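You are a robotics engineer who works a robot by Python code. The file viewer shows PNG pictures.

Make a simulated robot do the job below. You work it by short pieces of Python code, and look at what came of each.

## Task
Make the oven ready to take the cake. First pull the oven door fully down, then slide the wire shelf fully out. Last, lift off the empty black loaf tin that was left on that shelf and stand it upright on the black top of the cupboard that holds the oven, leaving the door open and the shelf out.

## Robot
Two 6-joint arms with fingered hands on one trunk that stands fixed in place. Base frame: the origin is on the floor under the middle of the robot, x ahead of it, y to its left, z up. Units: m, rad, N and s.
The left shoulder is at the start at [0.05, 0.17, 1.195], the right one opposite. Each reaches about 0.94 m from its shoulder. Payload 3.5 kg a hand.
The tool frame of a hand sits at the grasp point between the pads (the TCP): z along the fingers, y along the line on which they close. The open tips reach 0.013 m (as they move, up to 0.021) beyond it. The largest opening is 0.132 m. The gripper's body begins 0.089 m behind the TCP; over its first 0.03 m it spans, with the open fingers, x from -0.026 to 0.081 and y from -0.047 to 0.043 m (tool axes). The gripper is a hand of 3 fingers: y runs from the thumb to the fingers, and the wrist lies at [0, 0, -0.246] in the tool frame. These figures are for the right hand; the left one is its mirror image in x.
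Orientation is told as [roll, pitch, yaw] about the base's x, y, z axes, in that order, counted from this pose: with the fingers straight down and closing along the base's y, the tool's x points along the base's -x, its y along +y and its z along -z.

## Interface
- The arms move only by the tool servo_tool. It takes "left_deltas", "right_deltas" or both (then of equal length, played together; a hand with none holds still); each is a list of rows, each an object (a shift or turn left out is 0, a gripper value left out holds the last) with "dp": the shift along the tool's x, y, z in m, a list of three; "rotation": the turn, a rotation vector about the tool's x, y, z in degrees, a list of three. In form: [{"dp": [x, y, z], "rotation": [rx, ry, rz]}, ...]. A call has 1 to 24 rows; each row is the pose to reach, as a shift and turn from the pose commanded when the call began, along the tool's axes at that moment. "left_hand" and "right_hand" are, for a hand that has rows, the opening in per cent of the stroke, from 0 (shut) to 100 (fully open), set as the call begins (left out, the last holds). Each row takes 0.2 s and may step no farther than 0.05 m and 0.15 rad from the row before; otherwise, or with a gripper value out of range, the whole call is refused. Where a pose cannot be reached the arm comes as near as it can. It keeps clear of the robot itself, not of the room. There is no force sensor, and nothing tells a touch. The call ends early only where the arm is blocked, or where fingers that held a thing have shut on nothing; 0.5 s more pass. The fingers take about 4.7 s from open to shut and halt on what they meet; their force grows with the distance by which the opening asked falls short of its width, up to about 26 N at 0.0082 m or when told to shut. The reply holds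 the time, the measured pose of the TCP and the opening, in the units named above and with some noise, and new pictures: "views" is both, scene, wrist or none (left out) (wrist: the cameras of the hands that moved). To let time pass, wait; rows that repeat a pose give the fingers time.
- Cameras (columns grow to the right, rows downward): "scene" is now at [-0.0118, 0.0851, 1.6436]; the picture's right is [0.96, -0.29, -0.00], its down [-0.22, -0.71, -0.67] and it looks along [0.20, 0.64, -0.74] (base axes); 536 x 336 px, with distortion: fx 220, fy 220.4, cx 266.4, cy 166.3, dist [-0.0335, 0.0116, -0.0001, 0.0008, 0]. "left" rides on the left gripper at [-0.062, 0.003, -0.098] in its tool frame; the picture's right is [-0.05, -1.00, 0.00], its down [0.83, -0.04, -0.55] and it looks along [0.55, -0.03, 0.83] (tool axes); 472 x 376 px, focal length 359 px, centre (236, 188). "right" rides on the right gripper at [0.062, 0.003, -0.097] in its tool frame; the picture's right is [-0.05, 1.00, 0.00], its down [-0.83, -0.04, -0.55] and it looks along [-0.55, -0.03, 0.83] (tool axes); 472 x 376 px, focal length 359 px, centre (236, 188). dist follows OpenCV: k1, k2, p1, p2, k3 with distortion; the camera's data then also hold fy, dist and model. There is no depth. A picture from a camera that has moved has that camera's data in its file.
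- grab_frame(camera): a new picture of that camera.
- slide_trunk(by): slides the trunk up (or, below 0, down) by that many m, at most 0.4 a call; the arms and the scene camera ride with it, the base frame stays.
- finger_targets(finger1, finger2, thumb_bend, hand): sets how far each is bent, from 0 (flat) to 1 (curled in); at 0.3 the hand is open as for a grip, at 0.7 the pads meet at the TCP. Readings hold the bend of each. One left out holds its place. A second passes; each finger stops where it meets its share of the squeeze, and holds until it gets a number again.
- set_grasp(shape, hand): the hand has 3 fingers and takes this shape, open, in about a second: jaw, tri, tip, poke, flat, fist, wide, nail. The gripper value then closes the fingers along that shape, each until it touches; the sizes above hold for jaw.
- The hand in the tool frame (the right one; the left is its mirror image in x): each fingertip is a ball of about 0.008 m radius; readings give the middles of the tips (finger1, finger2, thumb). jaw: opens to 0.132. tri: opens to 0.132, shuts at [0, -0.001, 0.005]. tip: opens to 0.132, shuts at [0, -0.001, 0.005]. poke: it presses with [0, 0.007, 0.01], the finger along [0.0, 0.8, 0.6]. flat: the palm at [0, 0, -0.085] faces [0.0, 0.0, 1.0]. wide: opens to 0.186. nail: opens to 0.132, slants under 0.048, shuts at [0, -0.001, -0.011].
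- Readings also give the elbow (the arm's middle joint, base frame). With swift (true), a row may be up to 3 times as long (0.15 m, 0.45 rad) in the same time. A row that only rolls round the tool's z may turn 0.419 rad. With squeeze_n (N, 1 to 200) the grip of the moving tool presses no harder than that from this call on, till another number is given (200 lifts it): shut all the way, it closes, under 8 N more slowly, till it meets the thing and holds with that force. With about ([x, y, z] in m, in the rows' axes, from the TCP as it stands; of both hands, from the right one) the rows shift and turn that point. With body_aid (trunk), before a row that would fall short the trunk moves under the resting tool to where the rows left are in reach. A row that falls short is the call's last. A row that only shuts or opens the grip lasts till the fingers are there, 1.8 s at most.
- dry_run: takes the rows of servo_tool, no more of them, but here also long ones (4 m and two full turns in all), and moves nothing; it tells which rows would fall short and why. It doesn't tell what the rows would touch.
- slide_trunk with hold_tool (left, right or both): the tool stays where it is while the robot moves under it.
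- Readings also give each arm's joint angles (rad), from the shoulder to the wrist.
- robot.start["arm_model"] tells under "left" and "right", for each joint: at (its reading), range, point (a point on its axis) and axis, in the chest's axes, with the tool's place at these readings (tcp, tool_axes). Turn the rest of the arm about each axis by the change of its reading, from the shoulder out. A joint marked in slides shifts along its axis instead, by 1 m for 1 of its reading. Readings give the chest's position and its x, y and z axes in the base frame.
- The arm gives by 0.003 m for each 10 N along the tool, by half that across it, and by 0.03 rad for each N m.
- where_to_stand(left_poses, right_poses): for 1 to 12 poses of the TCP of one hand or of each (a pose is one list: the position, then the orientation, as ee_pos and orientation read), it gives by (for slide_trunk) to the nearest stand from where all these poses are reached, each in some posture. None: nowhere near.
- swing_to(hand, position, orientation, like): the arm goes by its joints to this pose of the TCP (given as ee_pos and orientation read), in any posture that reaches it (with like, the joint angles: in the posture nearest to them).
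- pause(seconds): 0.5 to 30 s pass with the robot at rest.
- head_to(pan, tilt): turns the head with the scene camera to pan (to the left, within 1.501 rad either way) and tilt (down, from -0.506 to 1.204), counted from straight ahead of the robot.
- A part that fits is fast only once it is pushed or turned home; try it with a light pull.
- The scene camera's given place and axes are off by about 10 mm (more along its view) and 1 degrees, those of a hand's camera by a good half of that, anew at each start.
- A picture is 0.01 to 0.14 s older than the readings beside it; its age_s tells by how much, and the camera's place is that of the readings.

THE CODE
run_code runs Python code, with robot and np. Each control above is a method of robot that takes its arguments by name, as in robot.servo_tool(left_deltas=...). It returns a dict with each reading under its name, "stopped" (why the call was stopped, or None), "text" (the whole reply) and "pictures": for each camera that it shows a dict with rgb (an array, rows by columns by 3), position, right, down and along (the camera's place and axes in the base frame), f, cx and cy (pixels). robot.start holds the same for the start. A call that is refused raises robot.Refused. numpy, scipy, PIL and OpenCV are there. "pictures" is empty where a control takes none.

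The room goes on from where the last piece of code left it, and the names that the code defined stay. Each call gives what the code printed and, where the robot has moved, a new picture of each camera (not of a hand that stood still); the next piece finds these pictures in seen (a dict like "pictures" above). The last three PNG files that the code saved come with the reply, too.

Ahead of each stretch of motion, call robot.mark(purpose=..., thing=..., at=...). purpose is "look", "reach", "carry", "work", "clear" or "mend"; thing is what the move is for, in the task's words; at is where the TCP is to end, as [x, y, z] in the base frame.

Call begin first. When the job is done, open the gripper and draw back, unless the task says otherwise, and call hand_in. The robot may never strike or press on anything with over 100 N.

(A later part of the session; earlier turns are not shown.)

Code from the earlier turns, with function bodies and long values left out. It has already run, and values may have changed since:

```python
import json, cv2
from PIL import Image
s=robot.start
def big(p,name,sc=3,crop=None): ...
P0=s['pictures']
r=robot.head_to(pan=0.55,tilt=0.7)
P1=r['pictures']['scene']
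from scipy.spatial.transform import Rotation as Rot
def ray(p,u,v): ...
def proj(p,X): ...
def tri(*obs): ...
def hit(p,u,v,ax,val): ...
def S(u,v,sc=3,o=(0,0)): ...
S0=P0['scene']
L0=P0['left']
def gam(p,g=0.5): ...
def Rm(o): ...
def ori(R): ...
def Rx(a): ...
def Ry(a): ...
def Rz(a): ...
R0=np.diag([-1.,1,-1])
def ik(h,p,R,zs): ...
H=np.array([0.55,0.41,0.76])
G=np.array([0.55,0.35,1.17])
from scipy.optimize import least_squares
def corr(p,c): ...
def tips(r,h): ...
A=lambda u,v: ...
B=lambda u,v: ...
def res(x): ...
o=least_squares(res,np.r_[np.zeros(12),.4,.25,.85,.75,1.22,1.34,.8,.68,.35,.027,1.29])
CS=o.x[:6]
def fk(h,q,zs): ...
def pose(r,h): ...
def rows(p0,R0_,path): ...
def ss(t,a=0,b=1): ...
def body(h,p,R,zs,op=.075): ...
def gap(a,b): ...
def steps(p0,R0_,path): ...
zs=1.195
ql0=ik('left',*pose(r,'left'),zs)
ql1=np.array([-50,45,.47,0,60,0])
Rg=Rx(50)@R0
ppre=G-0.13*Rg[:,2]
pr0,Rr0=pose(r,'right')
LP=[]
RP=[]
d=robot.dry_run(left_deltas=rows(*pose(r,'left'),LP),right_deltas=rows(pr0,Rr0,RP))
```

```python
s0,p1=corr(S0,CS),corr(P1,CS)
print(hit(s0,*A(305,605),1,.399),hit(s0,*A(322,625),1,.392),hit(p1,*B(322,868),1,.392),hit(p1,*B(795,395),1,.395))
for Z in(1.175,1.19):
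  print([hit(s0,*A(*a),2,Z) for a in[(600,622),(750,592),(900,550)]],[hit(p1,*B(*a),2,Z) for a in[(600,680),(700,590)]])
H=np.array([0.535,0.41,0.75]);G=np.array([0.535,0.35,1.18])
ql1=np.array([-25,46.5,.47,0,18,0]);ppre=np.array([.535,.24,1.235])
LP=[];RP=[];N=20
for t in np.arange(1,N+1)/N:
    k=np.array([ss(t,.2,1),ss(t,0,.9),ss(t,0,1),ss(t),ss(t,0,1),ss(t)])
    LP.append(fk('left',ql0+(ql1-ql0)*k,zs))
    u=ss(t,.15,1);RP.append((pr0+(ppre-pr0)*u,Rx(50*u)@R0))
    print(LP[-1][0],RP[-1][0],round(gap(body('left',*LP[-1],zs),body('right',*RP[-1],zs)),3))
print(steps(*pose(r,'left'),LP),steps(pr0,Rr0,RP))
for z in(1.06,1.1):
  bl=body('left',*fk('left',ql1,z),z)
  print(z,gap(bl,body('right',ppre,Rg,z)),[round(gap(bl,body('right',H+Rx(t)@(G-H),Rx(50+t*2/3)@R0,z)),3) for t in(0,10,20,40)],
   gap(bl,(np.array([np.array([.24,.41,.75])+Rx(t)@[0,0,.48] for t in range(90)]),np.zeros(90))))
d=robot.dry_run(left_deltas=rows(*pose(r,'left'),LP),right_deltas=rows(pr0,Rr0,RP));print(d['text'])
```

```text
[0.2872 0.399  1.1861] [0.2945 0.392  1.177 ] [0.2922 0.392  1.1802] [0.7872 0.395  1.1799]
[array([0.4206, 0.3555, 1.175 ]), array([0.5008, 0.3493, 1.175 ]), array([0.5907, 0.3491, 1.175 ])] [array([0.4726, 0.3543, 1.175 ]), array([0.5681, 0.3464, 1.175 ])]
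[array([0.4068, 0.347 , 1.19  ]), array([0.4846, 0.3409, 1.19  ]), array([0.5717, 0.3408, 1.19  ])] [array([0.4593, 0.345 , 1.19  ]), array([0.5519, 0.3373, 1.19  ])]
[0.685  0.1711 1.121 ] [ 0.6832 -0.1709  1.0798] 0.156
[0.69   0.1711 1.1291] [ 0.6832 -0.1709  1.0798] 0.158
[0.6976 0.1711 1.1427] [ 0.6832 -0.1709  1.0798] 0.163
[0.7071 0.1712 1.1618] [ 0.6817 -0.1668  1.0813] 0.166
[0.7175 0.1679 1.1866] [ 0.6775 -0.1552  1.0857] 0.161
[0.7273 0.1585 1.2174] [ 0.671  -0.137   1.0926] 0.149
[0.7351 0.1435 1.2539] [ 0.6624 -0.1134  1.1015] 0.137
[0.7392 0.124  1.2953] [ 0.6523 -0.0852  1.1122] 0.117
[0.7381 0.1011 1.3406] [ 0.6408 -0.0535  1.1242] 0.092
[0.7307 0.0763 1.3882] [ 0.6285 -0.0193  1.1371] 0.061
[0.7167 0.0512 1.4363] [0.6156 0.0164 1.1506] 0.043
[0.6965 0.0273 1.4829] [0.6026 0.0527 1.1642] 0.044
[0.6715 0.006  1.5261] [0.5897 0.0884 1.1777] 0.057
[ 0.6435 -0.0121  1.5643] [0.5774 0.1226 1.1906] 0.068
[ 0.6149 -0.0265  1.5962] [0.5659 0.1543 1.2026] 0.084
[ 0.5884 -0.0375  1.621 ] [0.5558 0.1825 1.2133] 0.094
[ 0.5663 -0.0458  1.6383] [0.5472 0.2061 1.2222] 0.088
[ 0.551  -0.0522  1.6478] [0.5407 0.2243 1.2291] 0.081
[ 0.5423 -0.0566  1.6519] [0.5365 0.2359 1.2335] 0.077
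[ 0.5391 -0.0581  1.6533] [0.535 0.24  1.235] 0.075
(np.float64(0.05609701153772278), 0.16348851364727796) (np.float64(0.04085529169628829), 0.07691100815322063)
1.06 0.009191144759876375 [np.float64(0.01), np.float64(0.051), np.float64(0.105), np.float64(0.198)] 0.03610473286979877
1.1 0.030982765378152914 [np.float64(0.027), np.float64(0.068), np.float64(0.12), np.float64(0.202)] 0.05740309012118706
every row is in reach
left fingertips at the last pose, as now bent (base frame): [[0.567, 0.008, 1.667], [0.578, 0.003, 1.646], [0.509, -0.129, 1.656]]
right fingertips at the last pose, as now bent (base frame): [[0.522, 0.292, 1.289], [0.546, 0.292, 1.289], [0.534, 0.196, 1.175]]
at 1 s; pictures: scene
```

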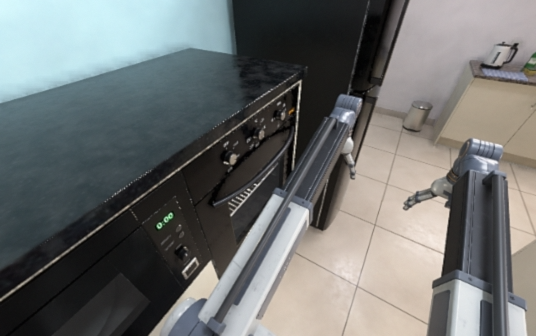

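```python
ql1=np.array([-23,46.5,.46,0,22,0])
LP=[];RP=[];N=24
for t in np.arange(1,N+1)/N:
    k=np.array([ss(t,.2,1),ss(t,0,.9),ss(t,0,1),ss(t),ss(t,0,1),ss(t)])
    LP.append(fk('left',ql0+(ql1-ql0)*k,zs))
    u=ss(t,.2,1);RP.append((pr0+(ppre-pr0)*u,Rx(50*u)@R0))
print(steps(*pose(r,'left'),LP),steps(pr0,Rr0,RP),min(gap(body('left',*a,zs),body('right',*b,zs)) for a,b in zip(LP,RP)))
robot.mark(purpose="reach",thing="oven door handle",at=[0.535,0.35,1.175])
r=robot.servo_tool(left_deltas=rows(*pose(r,'left'),LP),right_deltas=rows(pr0,Rr0,RP),right_hand=45,views='both')
print(r['text']);r1=r
cmd={'left':LP[-1],'right':RP[-1]}
big(gam(r['pictures']['right'],.6),'a.png',3);big(gam(r['pictures']['scene'],.7),'b.png',3)
```

```text
(np.float64(0.04415108555513051), 0.13156684977815702) (np.float64(0.036179050694053444), 0.06810787898887821) 0.03959454565583131
time_s: 7.2
left_ee_pos: [0.5448, -0.0431, 1.6316]
left_orientation: [3.13, -1.146, 2.752]
left_opening: 0.1319
left_shape: jaw
left_bend: [0.3, 0.3, 0.3]
left_fingertips: [[-0.0114, 0.0736, 0.0051], [0.0123, 0.0741, 0.0051], [0.0003, -0.0753, 0.0038]]
left_joint angles: [-0.412, 2.389, 0.0, 0.04, -0.023, -0.394, 1.583]
left_elbow: [0.2754, 0.0714, 1.4604]
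right_ee_pos: [0.534, 0.2414, 1.2346]
right_orientation: [0.871, -0.001, 0.0]
right_opening: 0.0595
right_shape: jaw
right_bend: [0.52, 0.52, 0.52]
right_fingertips: [[0.0123, 0.038, 0.0049], [-0.0118, 0.0378, 0.0048], [0.0, -0.0392, 0.0041]]
right_joint angles: [-0.431, 1.929, 0.0, 0.148, 0.771, -1.496, -1.023]
right_elbow: [0.4473, 0.0109, 1.36]
left joints allow a turn about the tool's z of: [4.538, -1.396]
right joints allow a turn about the tool's z of: [4.014, -1.92]
trunk travel left (down, up): [-0.68, 0.03]
chest position: [0.0001, -0.0005, 1.1951]
chest axes: [[1.0, 0.0, -0.0006], [0.0, 1.0, -0.0002], [0.0006, 0.0002, 1.0]]
head pan, tilt: [0.552, 0.7]
at 7 s; pictures: scene, right, left, a.png, b.png
```

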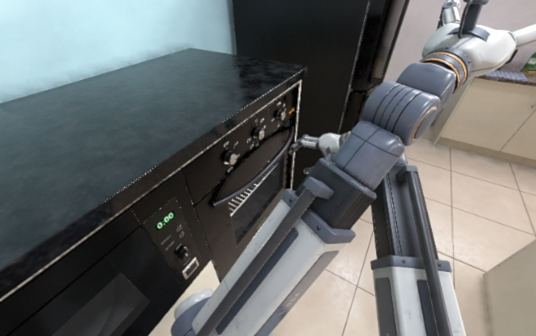

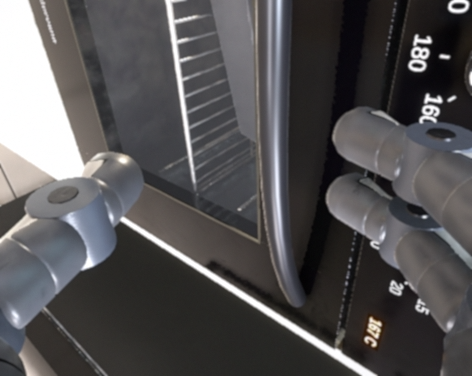

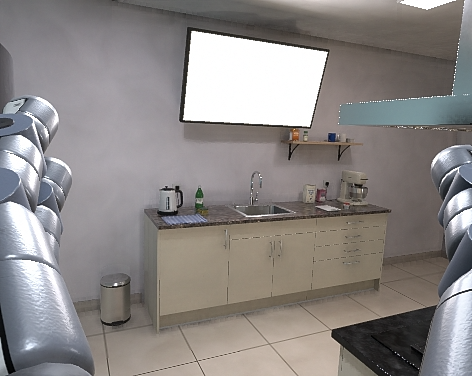

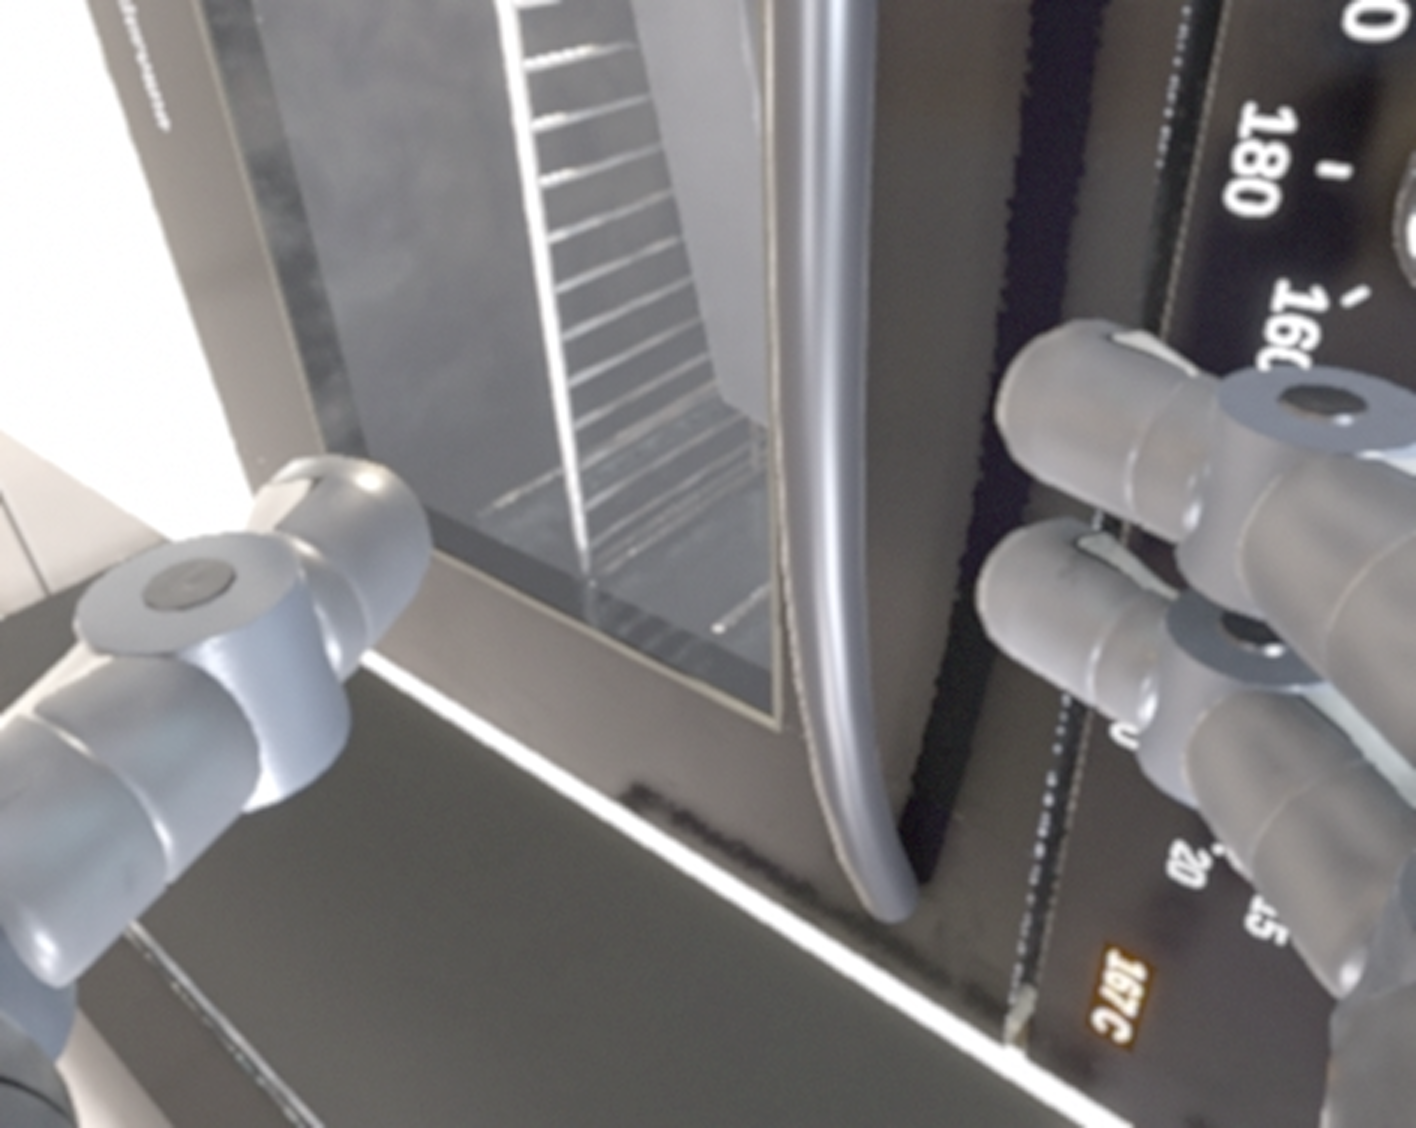

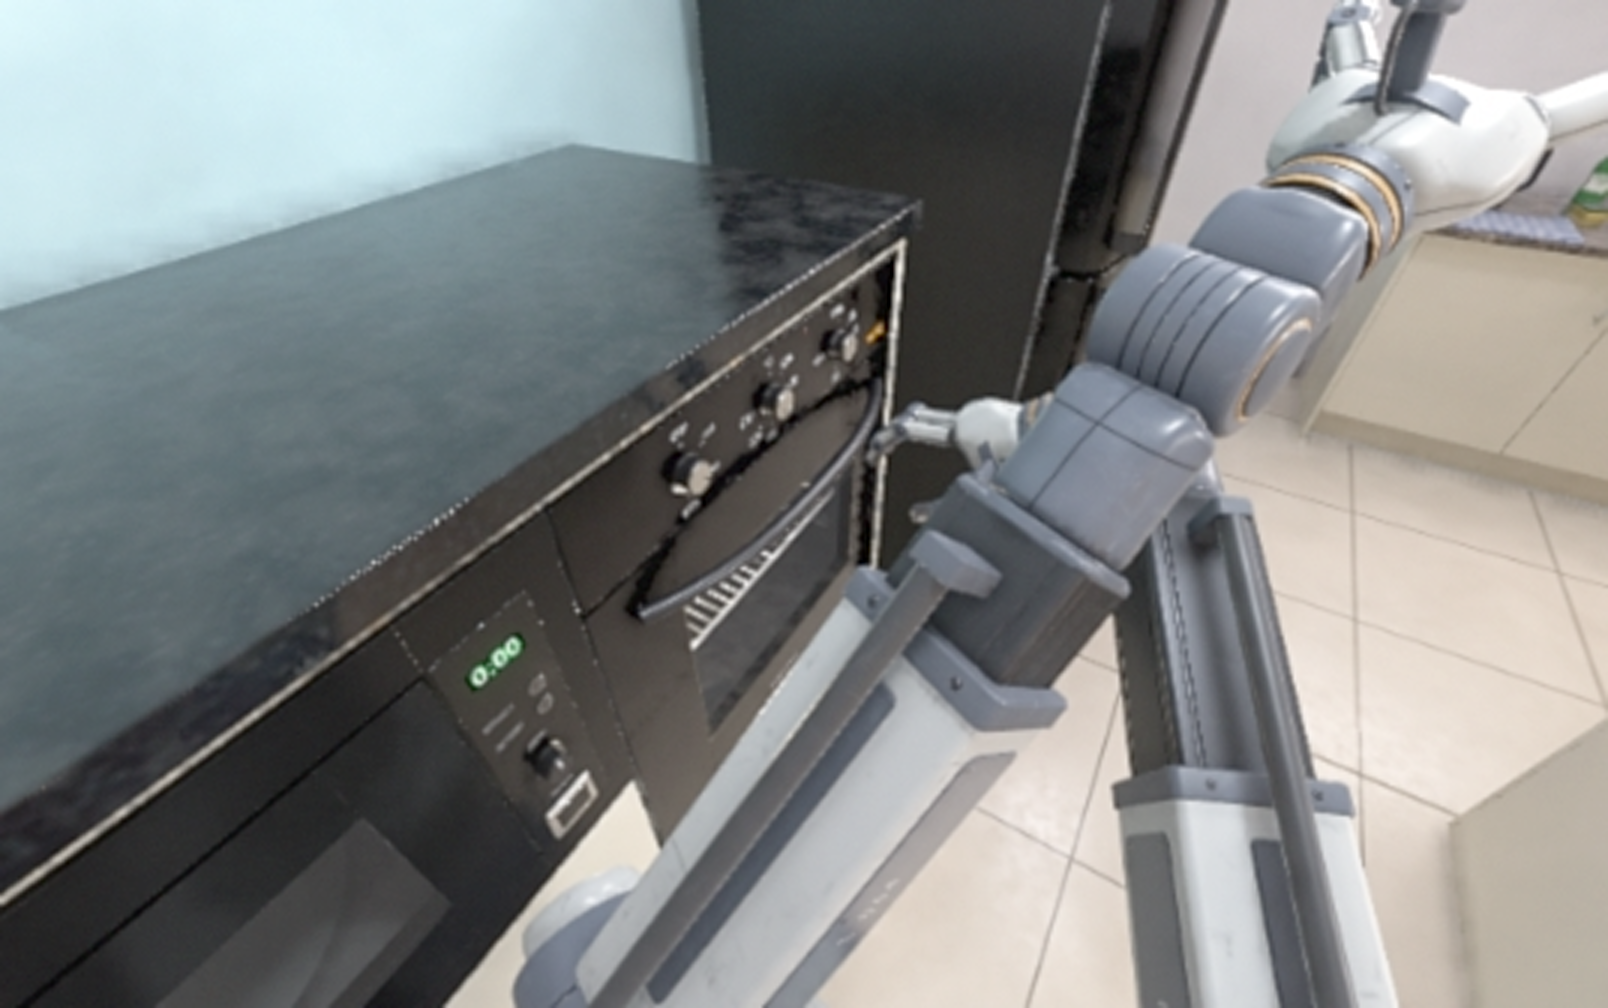

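```python
R1=r1['pictures']['right'];S1=r1['pictures']['scene']
print((proj(R1,tips(r1,'right'))+.5)*3)
for n,a in[('doorTR',(1015,1045)),('hR',(900,905)),('winTR',(778,727)),('logoR',(165,130)),('bottom',(90,0)),('bottom',(250,490)),('rightedge',(365,655)),('winB',(193,0)),('winT',(768,0)),('doortop',(1187,10)),('panelbottom',(1225,0))]: print(n,hit(R1,*S(*a),1,.399))
for Z in (1.17,1.18):
  print(Z,[hit(R1,*S(*a),2,Z) for a in[(826,5),(824,200),(824,400),(835,700),(890,900)]])
for zs_ in(1.09,1.1):
  for th,ph in((90,108),(90,112),(93,110)):
    print(zs_,th,ph,ik('right',H+Rx(th)@(np.array([.52,.348,1.178])-H),Rx(ph)@R0,zs_))
r=robot.slide_trunk(by=-0.10,hold_tool='right');print(r['text'])
R2=robot.grab_frame(camera='right')['pictures']['right'];S2=robot.grab_frame(camera='scene')['pictures']['scene'];r2=r
big(gam(S2),'b.png',6,(160,30,400,260))
```

```text
[[1064.1928  396.0375]
 [1035.7231  586.8338]
 [ 355.2898  533.1975]]
doorTR [0.8335 0.399  1.2251]
hR [0.7952 0.399  1.1754]
winTR [0.7384 0.399  1.1211]
logoR [0.5657 0.399  0.7791]
bottom [0.5145 0.399  0.7456]
bottom [0.7641 0.399  0.7431]
rightedge [0.8464 0.399  0.8232]
winB [0.5118 0.399  0.839 ]
winT [0.5037 0.399  1.1229]
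doortop [0.5026 0.399  1.2222]
panelbottom [0.5007 0.399  1.2287]
1.17 [array([0.4983, 0.3558, 1.17  ]), array([0.5343, 0.3556, 1.17  ]), array([0.5796, 0.3562, 1.17  ]), array([0.675 , 0.3628, 1.17  ]), array([0.7987, 0.4012, 1.17  ])]
1.18 [array([0.4963, 0.3414, 1.18  ]), array([0.5295, 0.3413, 1.18  ]), array([0.5714, 0.3418, 1.18  ]), array([0.6595, 0.3479, 1.18  ]), array([0.7737, 0.3834, 1.18  ])]
1.09 90 108 [ -9.8919 -45.0555   0.6754  96.2528 109.52   -42.4084]
1.09 90 112 [ -9.1957 -46.0648   0.6862  99.5033 111.8743 -42.4332]
1.09 93 110 [ -9.1061 -46.8881   0.6965  97.6835 110.5681 -43.883 ]
1.1 90 108 [ -9.8919 -45.6486   0.6825  96.0434 109.5835 -43.0341]
1.1 90 112 [ -9.1957 -46.6381   0.6934  99.2757 111.9678 -43.0429]
1.1 93 110 [ -9.1061 -47.4445   0.7038  97.4761 110.6414 -44.4722]
time_s: 9.3
left_ee_pos: [0.5461, -0.043, 1.5308]
left_orientation: [3.13, -1.146, 2.752]
left_opening: 0.1319
left_shape: jaw
left_bend: [0.3, 0.3, 0.3]
left_fingertips: [[-0.0114, 0.0736, 0.0051], [0.0123, 0.0741, 0.0051], [0.0003, -0.0753, 0.0038]]
left_joint angles: [-0.414, 2.388, 0.0, 0.04, -0.024, -0.391, 1.583]
left_elbow: [0.2747, 0.0711, 1.3577]
right_ee_pos: [0.5338, 0.2407, 1.2342]
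right_orientation: [0.871, -0.001, 0.0]
right_opening: 0.0595
right_shape: jaw
right_bend: [0.52, 0.52, 0.52]
right_fingertips: [[0.0123, 0.038, 0.0049], [-0.0118, 0.0378, 0.0048], [0.0, -0.0392, 0.0041]]
right_joint angles: [-0.429, 2.082, 0.0, 0.19, 0.77, -1.607, -0.916]
right_elbow: [0.4561, 0.0132, 1.3481]
trunk travel left (down, up): [-0.58, 0.13]
chest position: [0.0002, -0.0, 1.0941]
chest axes: [[1.0, 0.0, -0.0007], [0.0, 1.0, -0.0002], [0.0007, 0.0002, 1.0]]
head pan, tilt: [0.552, 0.7]
at 9 s; pictures: scene, left, b.png
```

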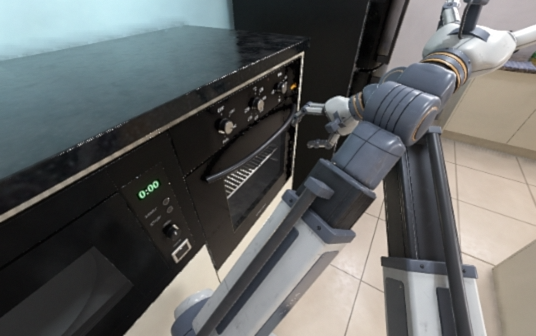

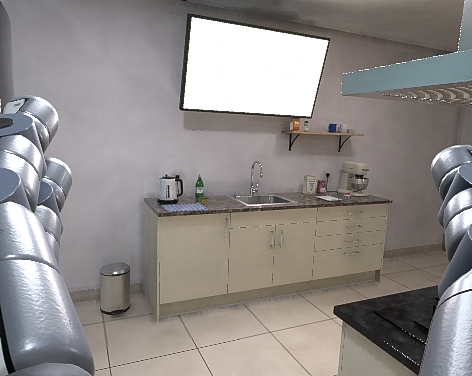

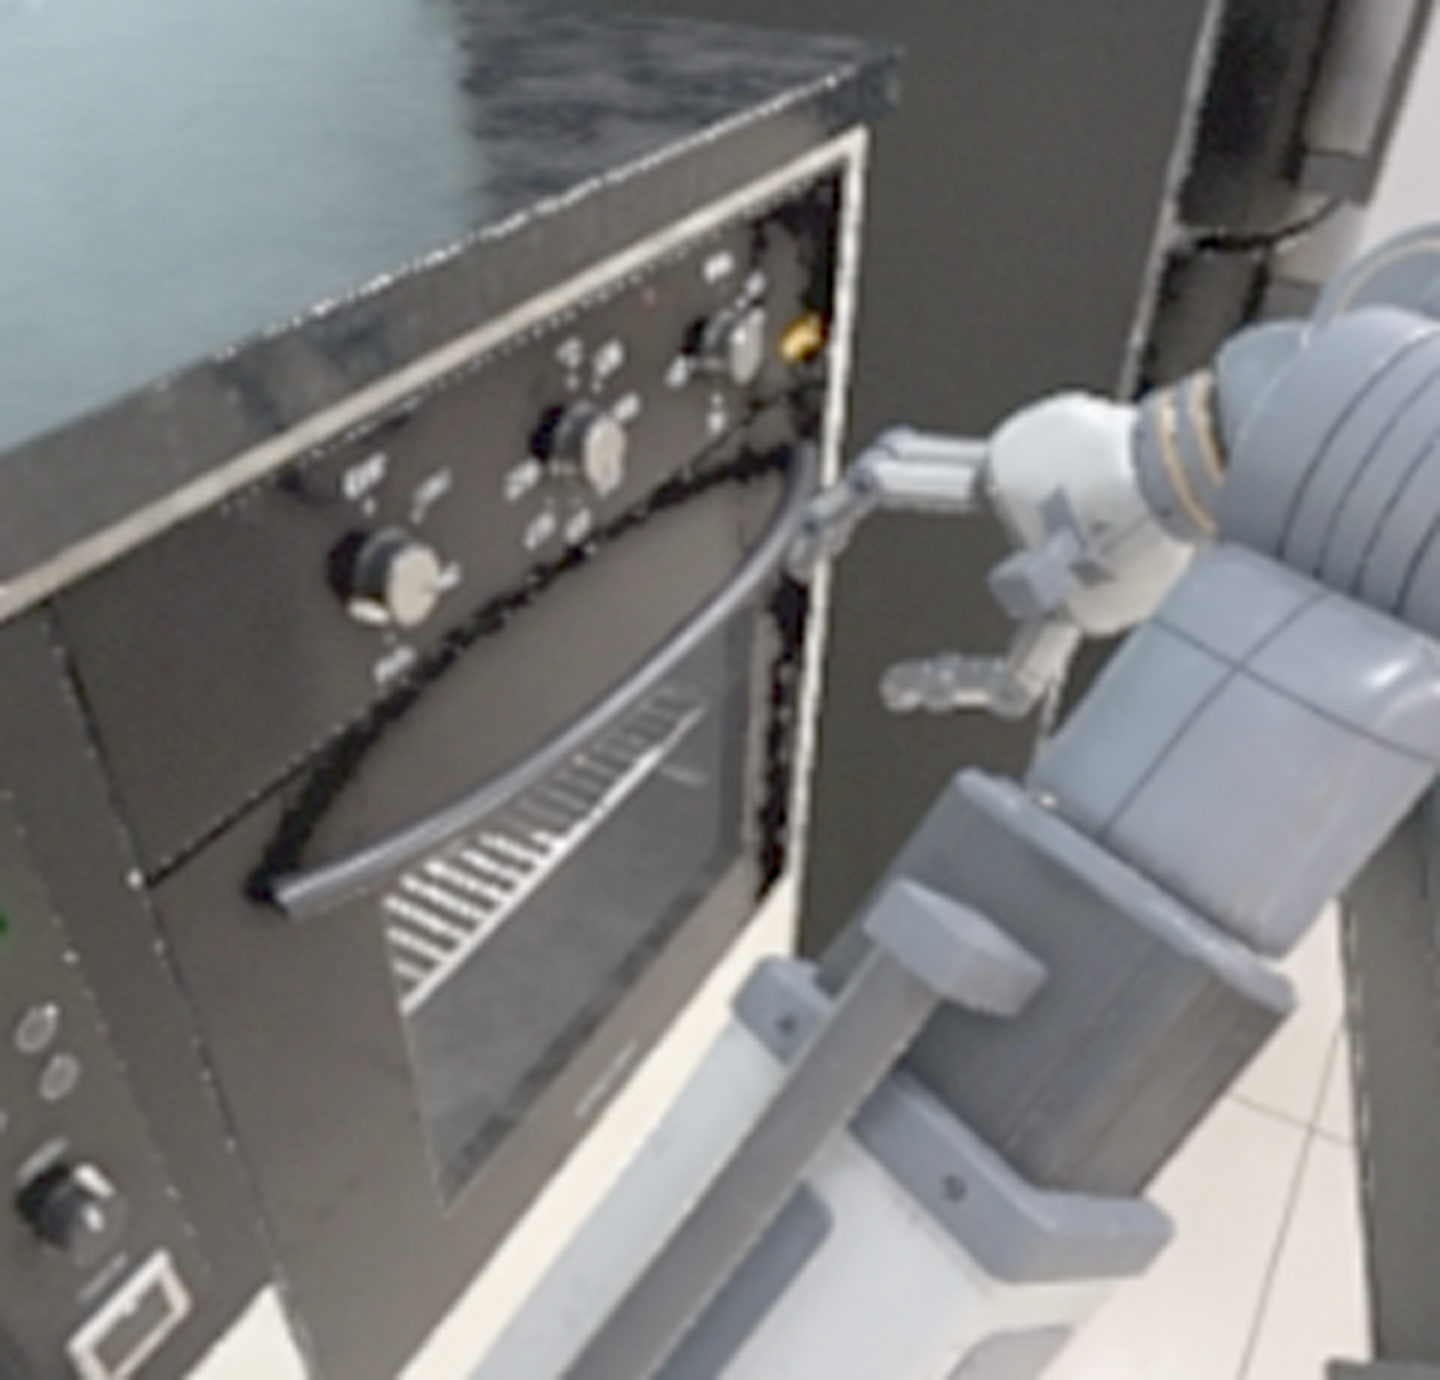

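```python
C_=lambda u,v:S(u,v,6,(160,30))
def dcurve(p,pts,uv):
    U=proj(p,pts);i=np.argmin(np.linalg.norm(U[:-1]-uv,axis=1));t=U[i+1]-U[i];t/=np.linalg.norm(t);d=np.array(uv)-U[i];return t[0]*d[1]-t[1]*d[0]
def res2(x):
    e=list(res(x[:23]));cs=x[:6];Y,x0,x1,zb,zd,zt=x[12:18];cr=x[23:29];hz,d0,d2,d4,ww,wb,wt,ox,oz,sy,sz=x[29:40];xc=(x0+x1)/2
    s0,p1,s2,rr=corr(S0,cs),corr(P1,cs),corr(S2,cs),corr(R1,cr)
    e+=list(cr[:3]/.004)+list(cr[3:]/.007)
    f=lambda p,X,uv,sg=.6:e.extend((proj(p,np.array(X))[0]-uv)/sg)
    T=tips(r1,'right');f(rr,T[0],S(1074,398),1.5);f(rr,T[1],S(1046,590),1.5);f(rr,T[2],S(358,531),1.5)
    T=tips(r2,'right');f(s2,T[0],C_(803,560));f(s2,T[2],C_(903,688))
    f(s2,[x0,Y,zd],C_(150,886));f(s2,[x0,Y,zt],C_(52,600));f(s2,[x1,Y,zt],C_(848,152));f(rr,[x1,Y,zd],S(1012,1040),1.5)
    f(s2,[xc,Y,x[18]],C_(606,1080));f(s2,[xc-ww,Y,wb],C_(448,1212));f(s0,[xc-ww,Y,wb],A(283,903));f(rr,[xc+ww,Y,wt],S(778,727));f(s2,[x1,Y,zb],C_(785,880))
    f(rr,[ox,Y,oz],S(1120,997));f(s2,[ox,Y,oz],C_(802,340));f(s0,[ox,Y,oz],A(1205,290))
    xs=np.linspace(.28,.8,200);u=(xs-xc)/.25;d=d0-d2*u**2-d4*u**4
    bar=np.c_[xs,Y-d,xs*0+hz];mir=np.c_[xs,Y+d,xs*0+hz];ln=lambda y,z:np.c_[xs,xs*0+y,xs*0+z]
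    g=lambda p,c,L,sg=.7:e.extend([dcurve(p,c,uv)/sg for uv in L])
    g(rr,bar,[S(*a) for a in[(826,5),(824,200),(824,400),(836,700),(862,830)]])
    g(rr,mir,[S(*a) for a in[(1066,10),(1046,200),(1033,300),(958,700),(930,820)]],1)
    g(s2,bar,[C_(*a) for a in[(300,893),(400,846),(500,785),(600,712),(700,625),(770,545)]])
    g(s2,mir,[C_(*a) for a in[(312,800),(400,695),(500,608),(600,537),(700,478)]],1)
    g(s0,bar,[A(*a) for a in[(450,635),(600,622),(750,592),(900,550),(1020,500)]])
    g(rr,ln(Y,zb),[S(88,0),S(248,490)],1);g(rr,ln(Y,wb),[S(195,0),S(325,450)]);g(rr,ln(Y,wt),[S(768,0)]);g(rr,ln(Y,zd),[S(1187,10)],1.5)
    g(s2,ln(Y,zb),[C_(402,1375),C_(600,1120)])
    g(rr,ln(sy,sz),[S(505,0),S(545,270),S(583,560)]);g(s2,ln(sy,sz),[C_(410,1008),C_(550,860)]);g(s0,ln(sy,sz),[A(362,728),A(600,660)])
    return np.array(e)
o2=least_squares(res2,np.r_[o.x,np.zeros(6),1.176,.05,.02,.02,.2,.84,1.12,.76,1.26,.45,.98]);sd=np.sqrt(np.diag(np.linalg.inv(o2.jac.T@o2.jac)))
print(o2.cost,len(o2.fun));print(o2.x[:12]);print(o2.x[12:19],sd[12:19]);print(o2.x[23:29]);print(o2.x[29:],sd[29:])
CS=o2.x[:6];CL=o2.x[6:12];CR=o2.x[23:29]
X=np.array([.5,o2.x[12]-o2.x[30],o2.x[29]]);print('bar dia',(X-R1['position'])@R1['along']*(878-775)/3/358.7)
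```

```text
66.17598692836418 129
[-0.0031 -0.0023 -0.0071 -0.0139 -0.0093  0.0071 -0.0035 -0.0032 -0.0074 -0.0005 -0.0065 -0.0051]
[0.4    0.2445 0.839  0.7442 1.2211 1.3454 0.7834] [0.0015 0.0011 0.0031 0.004  0.001  0.0011 0.0038]
[-0.0015  0.0005  0.0014  0.0083  0.0057  0.0035]
[1.1751 0.0525 0.0304 0.019  0.1903 0.8487 1.1225 0.7775 1.253  0.4389 0.9816] [0.001  0.0007 0.0047 0.0071 0.0011 0.0036 0.0014 0.0025 0.0009 0.0055 0.0069]
bar dia 0.01871498098655262
at 9 s; pictures: none, as the robot has not moved
```

```python
s2=corr(S2,CS);rr=corr(R1,CR);p,R=pose(r2,'right')
for n,a,xx in[('f tip',(803,560),.012),('f dip',(812,527),.02),('f pip',(866,478),.02),('f base',(985,480),.012),('t tip',(903,688),0),('t dip',(935,690),.008),('t pip',(1012,692),.008),('t base',(1058,615),0)]:
    print(n,R.T@(hit(s2,*C_(*a),0,p[0]-xx)-p))
p,R=pose(r1,'right')
for n,a,xx in[('f1 dip',(1322,403),.021),('f2 dip',(1255,630),-.003),('t dip',(188,585),.01)]:
    print(n,R.T@(hit(rr,*S(*a),0,p[0]-xx)-p))
big(gam(S2,.8),'a.png',14,(280,85,370,160))
```

```text
f tip [0.012  0.0386 0.0036]
f dip [ 0.02    0.0512 -0.0157]
f pip [ 0.0199  0.0587 -0.0513]
f base [ 0.0119  0.0342 -0.0924]
t tip [ 0.     -0.0393  0.0029]
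t dip [ 0.008  -0.0429 -0.0173]
t pip [ 0.008  -0.0564 -0.0511]
t base [-0.     -0.0336 -0.084 ]
f1 dip [ 0.021   0.0505 -0.017 ]
f2 dip [-0.003   0.051  -0.0157]
t dip [ 0.01   -0.0455 -0.0194]
at 9 s; pictures: a.png
```

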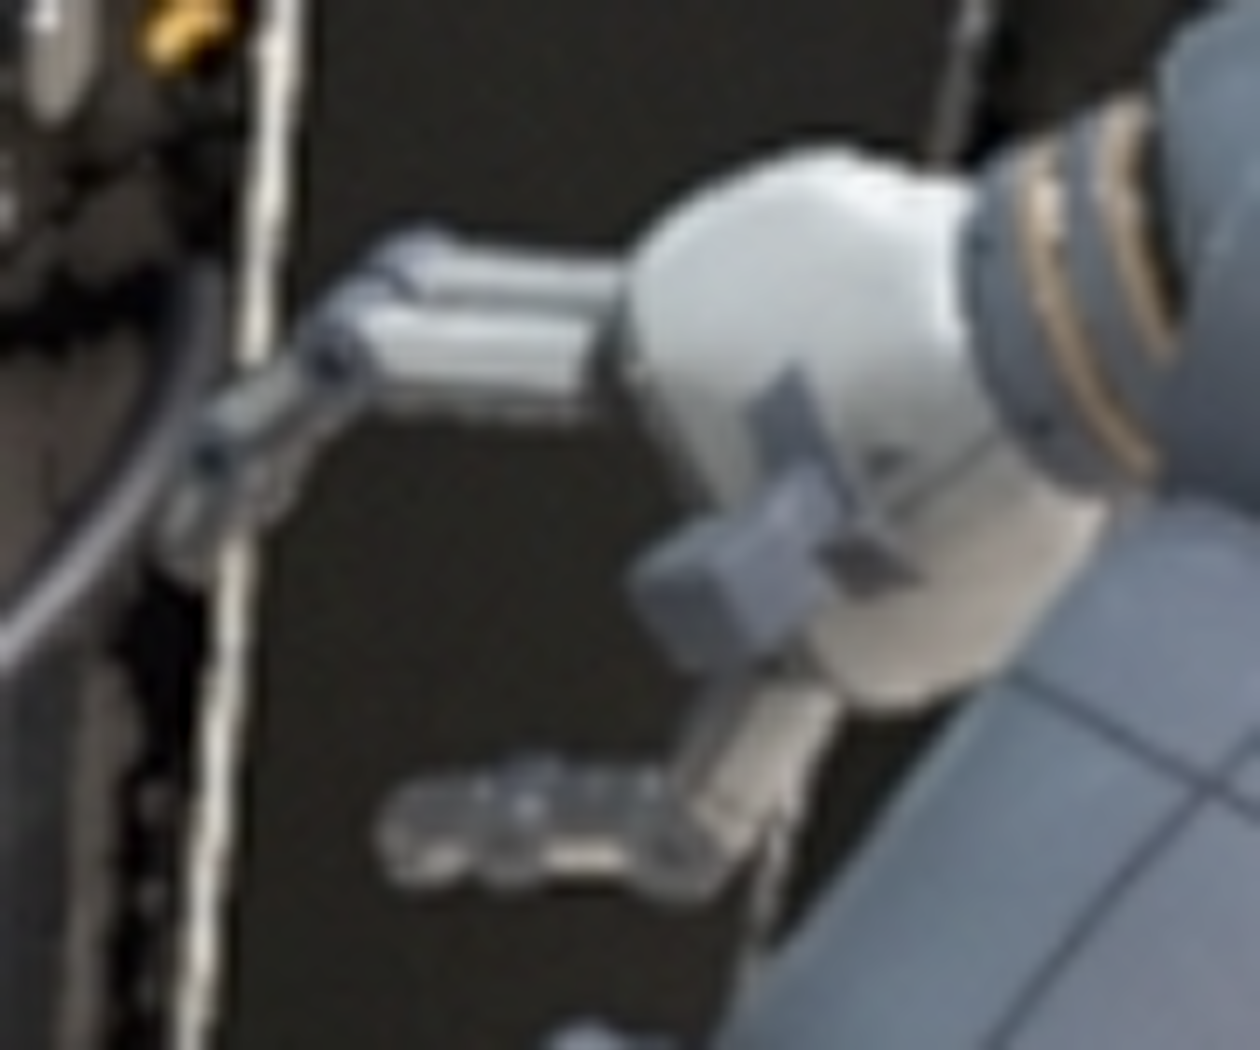

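```python
G=np.array([.53,.3475,1.175]);Rg=Rx(50)@R0
pg=G+.014*Rg[:,2]
p,R=pose(r,'right');dl=Rg.T@(pg-p);print(dl)
N=8
path=[(p+Rg@(dl*[ss(t),ss(t,0,.6),ss(t)]),Rg) for t in np.arange(1,N+1)/N]
robot.mark(purpose="reach",thing="oven door handle",at=pg.tolist())
r=robot.servo_tool(right_deltas=rows(p,R,path),right_hand=32,views='both');r3=r
def brief(r,h): 
    print(r['stopped'],'t',r['time_s'],'zs',r['chest position'][2]);
    for k in('ee_pos','orientation','opening','bend','fingertips','joint angles'): print(k,r[h+'_'+k])
    print([l for l in r['text'].split('\n') if not l.startswith(('left_','right_','time_s','chest','head','trunk','left joints','right joints'))])
brief(r,'right');print(pg)
R3=r['pictures']['right'];S3=r['pictures']['scene']
xs=np.linspace(.29,.795,200);u=(xs-.5417)/.25;BAR=np.c_[xs,.4-(.0525-.0304*u**2-.019*u**4),xs*0+1.175]
def over(p,c,pts,name,sc=3,g=.6,crop=None):
    im=gam(p,g);o_=np.zeros(2)
    if crop: im=im[crop[1]:crop[3],crop[0]:crop[2]];o_=np.array(crop[:2])
    im=cv2.resize(np.ascontiguousarray(im),None,fx=sc,fy=sc,interpolation=cv2.INTER_CUBIC);q=corr(p,c)
    pts=pts[(pts-q['position'])@q['along']>.02]
    for uv in (proj(q,pts)-o_+.5)*sc:
        if abs(uv).max()<5000: cv2.circle(im,(int(uv[0]),int(uv[1])),2,(255,0,0),-1)
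    Image.fromarray(im).save(name)
over(R3,CR,BAR,'a.png')
```

```text
[0.0038 0.0233 0.1339]
None t 11.3 zs 1.0942
ee_pos [0.5312, 0.3574, 1.1662]
orientation [0.871, -0.001, 0.0]
opening 0.0429
bend [0.57, 0.57, 0.57]
fingertips [[0.012, 0.0293, 0.0053], [-0.0114, 0.029, 0.0051], [-0.0008, -0.03, 0.004]]
joint angles [-0.614, 1.946, 0.0, 0.211, 0.688, -1.395, -0.883]
[]
[0.53   0.3582 1.166 ]
at 11 s; pictures: scene, right, a.png
```

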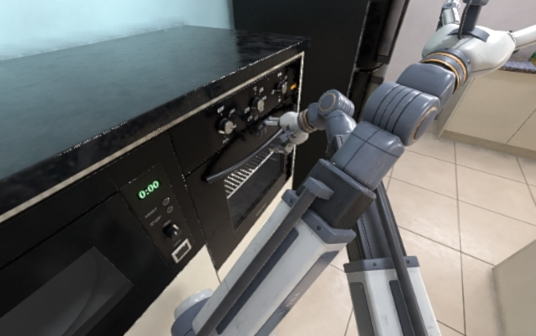

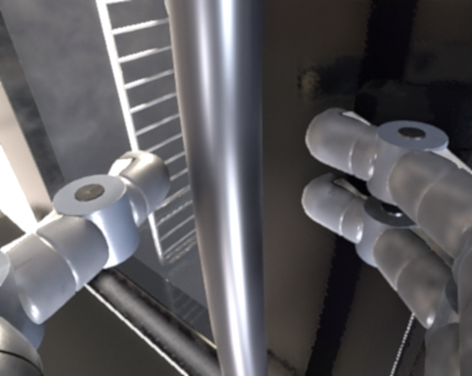

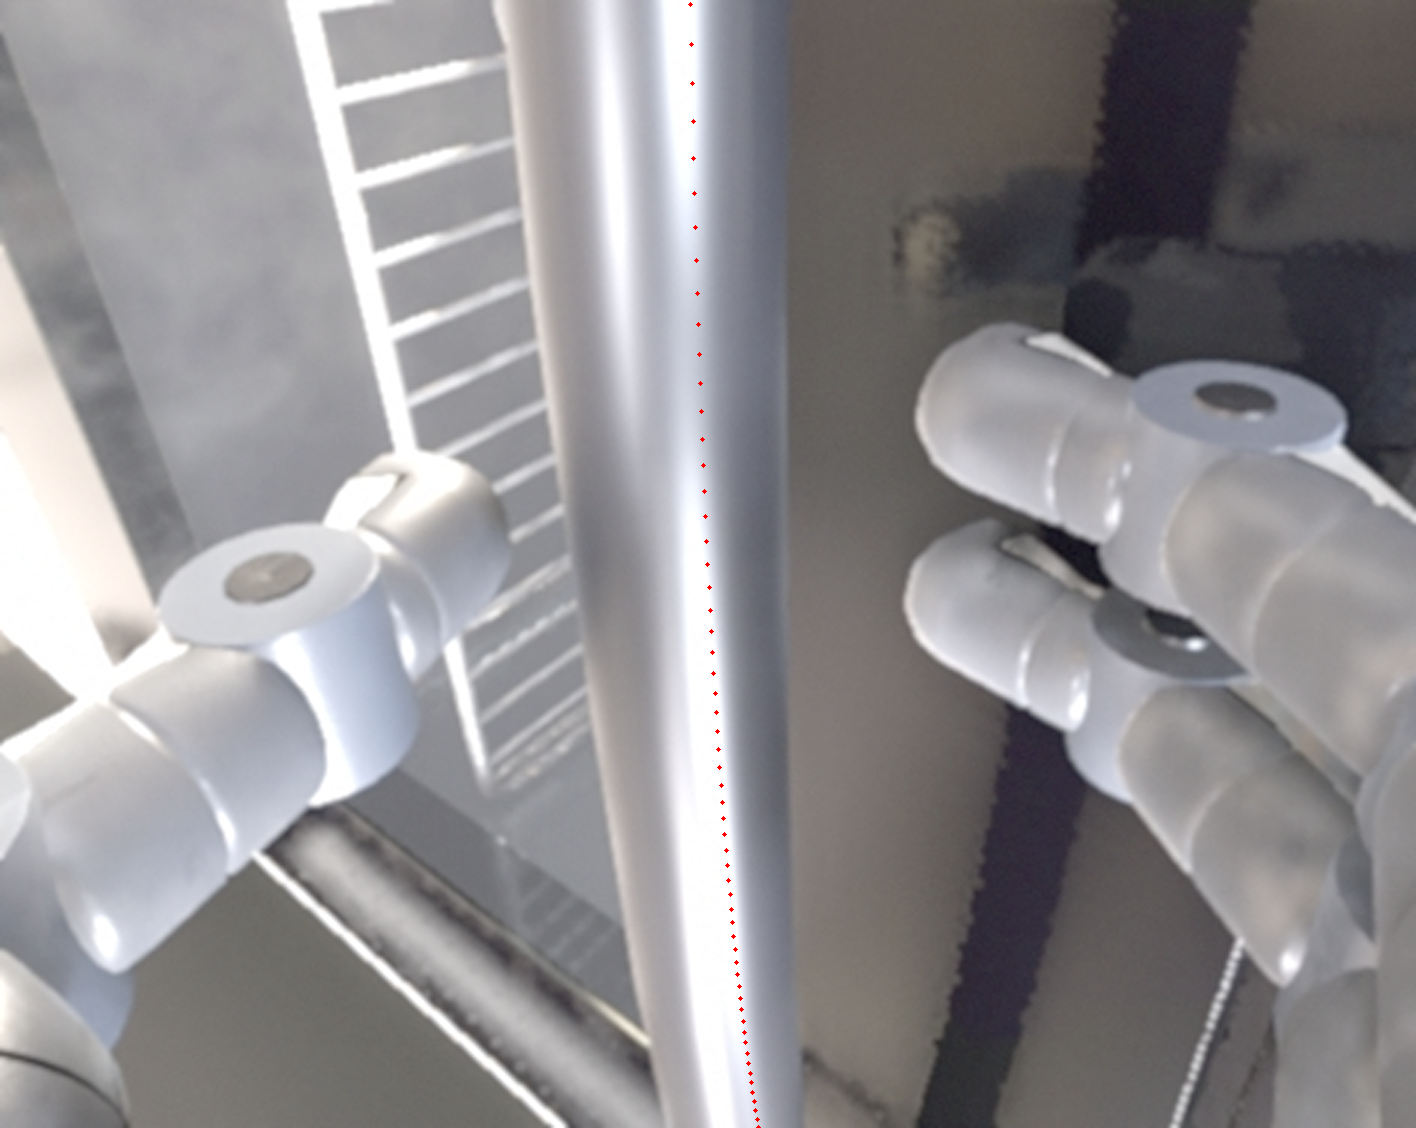

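```python
for P in(R1,R3):
    g=cv2.cvtColor(P['rgb'],cv2.COLOR_RGB2GRAY).astype(int)
    for v in(20,100,200):
        if P is R1: print(v,list(zip(range(252,266),g[v,252:266].tolist())),list(zip(range(284,297),g[v,284:297].tolist())))
        else:
            a={20:163,100:172,200:186}[v];print(v,list(zip(range(a,a+12),g[v,a:a+12].tolist())),list(zip(range(256,270),g[v,256:270].tolist())))
big(gam(R1,.5),'a.png',8,(230,0,400,130))
```

```text
20 [(252, 107), (253, 102), (254, 104), (255, 143), (256, 173), (257, 141), (258, 92), (259, 78), (260, 76), (261, 77), (262, 78), (263, 81), (264, 83), (265, 89)] [(284, 72), (285, 68), (286, 63), (287, 59), (288, 55), (289, 58), (290, 57), (291, 49), (292, 35), (293, 30), (294, 29), (295, 30), (296, 32)]
100 [(252, 117), (253, 116), (254, 110), (255, 103), (256, 118), (257, 138), (258, 123), (259, 93), (260, 79), (261, 76), (262, 77), (263, 79), (264, 83), (265, 85)] [(284, 65), (285, 62), (286, 63), (287, 69), (288, 68), (289, 49), (290, 34), (291, 33), (292, 34), (293, 33), (294, 33), (295, 33), (296, 35)]
200 [(252, 93), (253, 84), (254, 80), (255, 77), (256, 84), (257, 100), (258, 104), (259, 87), (260, 63), (261, 73), (262, 108), (263, 119), (264, 102), (265, 85)] [(284, 66), (285, 62), (286, 64), (287, 66), (288, 63), (289, 52), (290, 45), (291, 45), (292, 44), (293, 46), (294, 45), (295, 46), (296, 45)]
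20 [(163, 160), (164, 160), (165, 159), (166, 156), (167, 157), (168, 170), (169, 190), (170, 194), (171, 180), (172, 165), (173, 153), (174, 141)] [(256, 56), (257, 56), (258, 53), (259, 52), (260, 51), (261, 51), (262, 49), (263, 48), (264, 46), (265, 48), (266, 48), (267, 49), (268, 46), (269, 48)]
100 [(172, 110), (173, 108), (174, 108), (175, 108), (176, 114), (177, 154), (178, 194), (179, 196), (180, 174), (181, 155), (182, 141), (183, 129)] [(256, 64), (257, 62), (258, 62), (259, 63), (260, 63), (261, 61), (262, 54), (263, 48), (264, 50), (265, 50), (266, 50), (267, 50), (268, 50), (269, 50)]
200 [(186, 113), (187, 114), (188, 115), (189, 120), (190, 136), (191, 142), (192, 123), (193, 100), (194, 91), (195, 84), (196, 79), (197, 78)] [(256, 55), (257, 57), (258, 61), (259, 66), (260, 73), (261, 78), (262, 74), (263, 70), (264, 71), (265, 72), (266, 71), (267, 71), (268, 70), (269, 70)]
at 11 s; pictures: a.png
```

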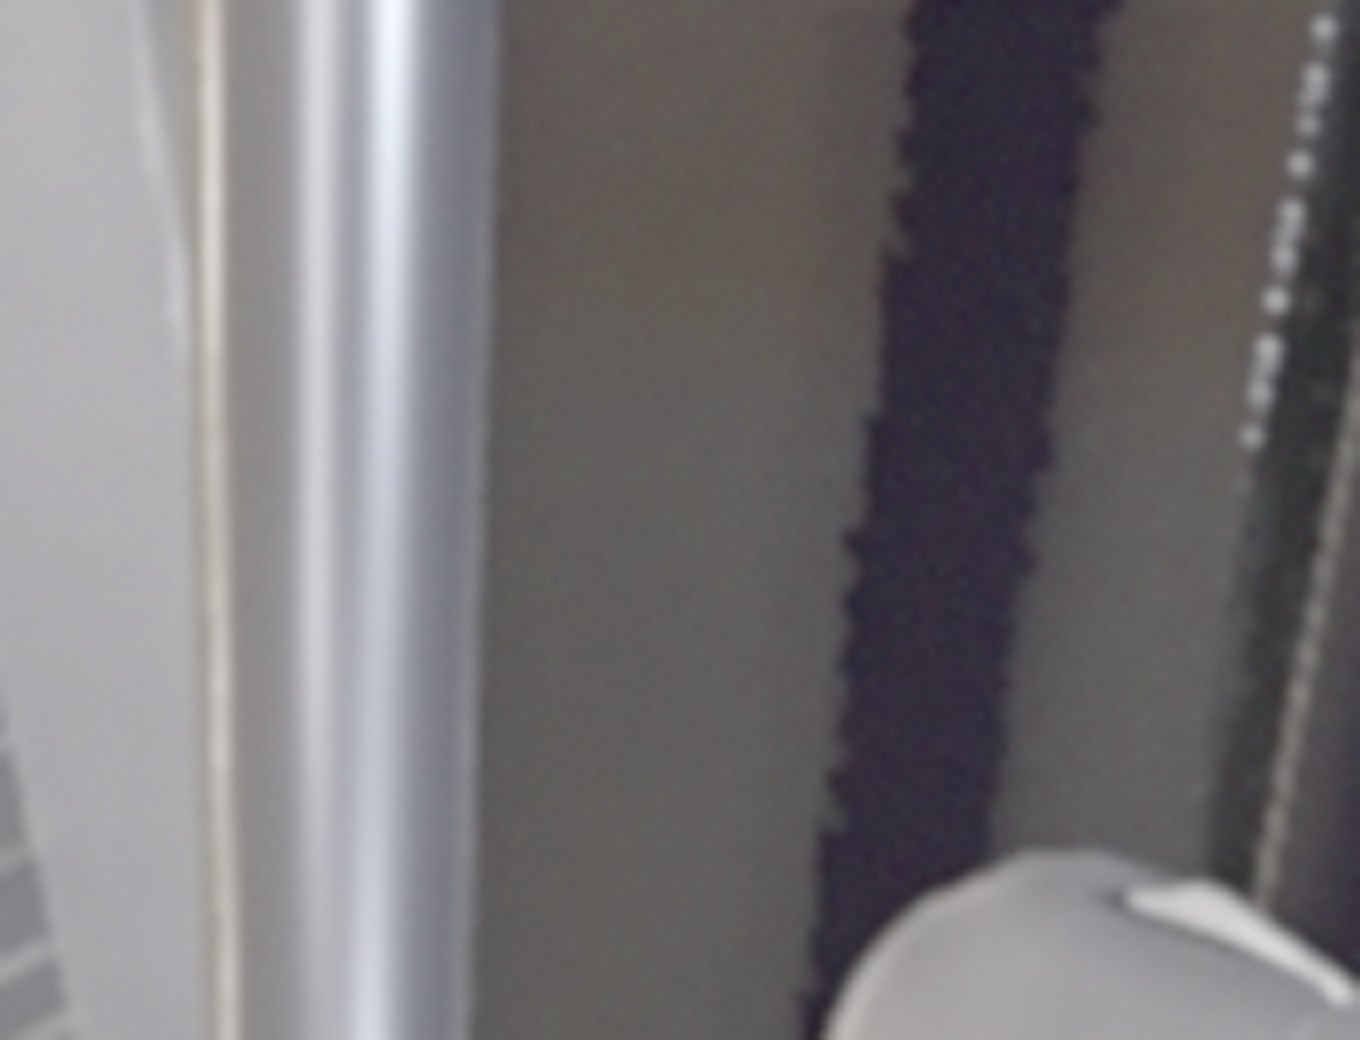

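```python
p,R=pose(r,'right')
r=robot.servo_tool(right_deltas=[{'dp':[0,-.002,0]}]*6,right_hand=0,views='both');r4=r
brief(r,'right');R4=r['pictures']['right']
over(R4,CR,BAR,'a.png',2)
```

```text
None t 13.0 zs 1.0941
ee_pos [0.5307, 0.3562, 1.1662]
orientation [0.871, -0.001, 0.0]
opening 0.0
bend [0.7, 0.7, 0.7]
fingertips [[0.0121, 0.0081, 0.0048], [-0.0115, 0.0077, 0.0048], [0.0001, -0.0095, 0.0049]]
joint angles [-0.613, 1.944, 0.0, 0.211, 0.688, -1.395, -0.885]
[]
at 13 s; pictures: scene, right, a.png
```

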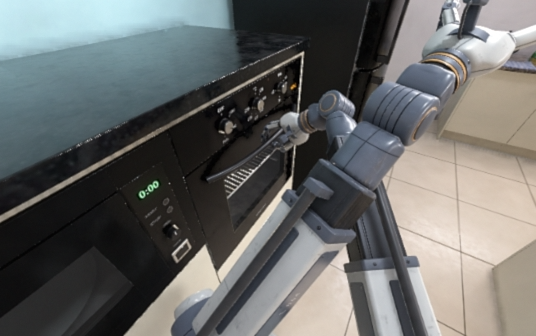

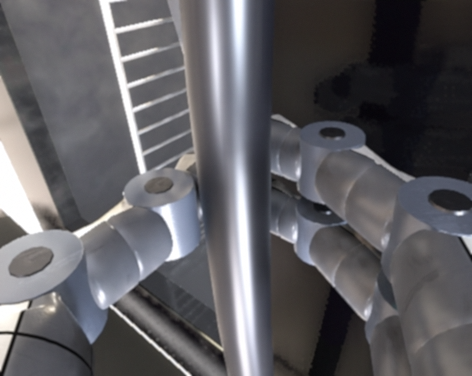

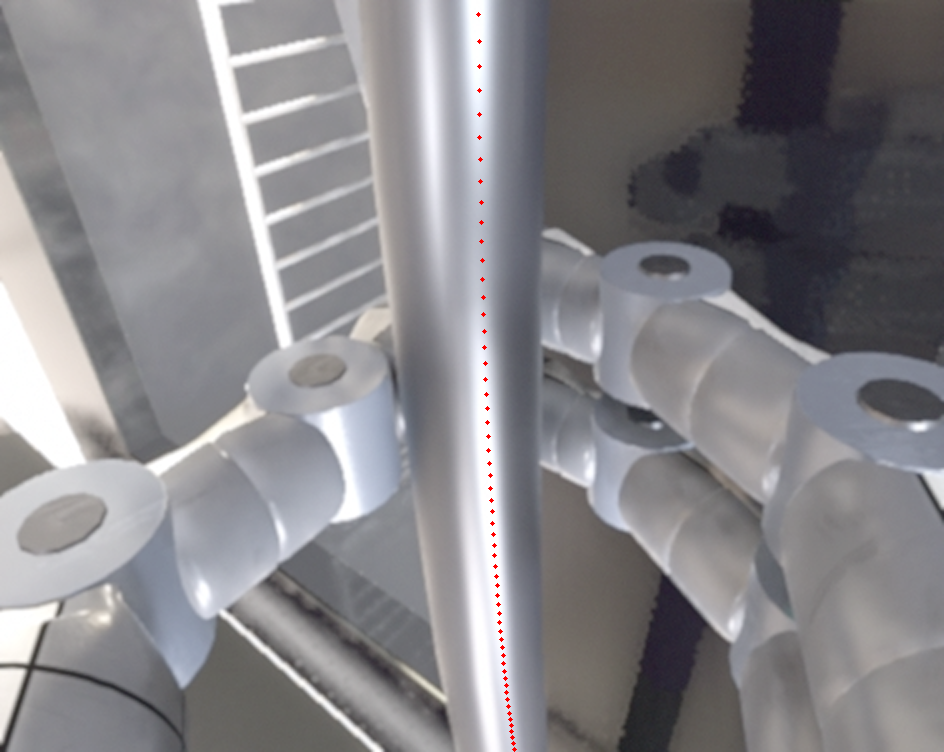

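```python
p,R=pose(r,'right');bt=np.array([0,-.001,-.0125]);G=p+R@bt;print(G)
H=np.array([G[0],.412,.754])
def doorpose(th,H,G,bt):
    R=Rx(50+th*2/3)@R0
    return H+Rx(th)@(G-H)-R@bt,R
N=15
path=[doorpose(35*ss(t),H,G,bt+[0,0,-.003*ss(t)]) for t in np.arange(1,N+1)/N]
print(steps(p,R,path));print(robot.dry_run(right_deltas=rows(p,R,path))['text'])
robot.mark(purpose="work",thing="oven door",at=doorpose(90,H,G,bt)[0].tolist())
r=robot.servo_tool(right_deltas=rows(p,R,path),views='both');r5=r
brief(r,'right');print(path[-1][0]);R5=r['pictures']['right'];S5=r['pictures']['scene']
def rect(x0,x1,y,z0,z1,n=25):
    t=np.linspace(0,1,n);o=np.ones(n)
    return np.r_[np.c_[x0+(x1-x0)*t,y*o,z0*o],np.c_[x0+(x1-x0)*t,y*o,z1*o],np.c_[x0*o,y*o,z0+(z1-z0)*t],np.c_[x1*o,y*o,z0+(z1-z0)*t]]
DOOR=np.r_[BAR[::4],rect(.2445,.839,.4,.744,1.221),rect(.3514,.732,.4,.8487,1.1225)]
def rotd(P,th,H): return (P-H)@Rx(th).T+H
over(R5,CR,rotd(DOOR,35,H),'a.png',3);over(S5,CS,rotd(DOOR,35,H),'b.png',6,crop=(160,60,400,290))
```

```text
[0.5307 0.346  1.1735]
(np.float64(0.025283725108416644), 0.040664016843995995)
every row is in reach
right fingertips at the last pose, as now bent (base frame): [[0.519, 0.141, 1.061], [0.543, 0.141, 1.061], [0.531, 0.136, 1.043]]
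None t 16.5 zs 1.0942
ee_pos [0.5307, 0.1354, 1.0548]
orientation [1.283, -0.003, 0.0]
opening 0.0
bend [0.72, 0.73, 0.73]
fingertips [[0.0116, 0.0022, 0.0031], [-0.0116, 0.0021, 0.0036], [0.0006, -0.0019, 0.0015]]
joint angles [-0.141, 1.63, 0.0, 0.066, 1.274, -1.45, -1.477]
[]
[0.5307 0.1325 1.0563]
at 16 s; pictures: scene, right, a.png, b.png
```

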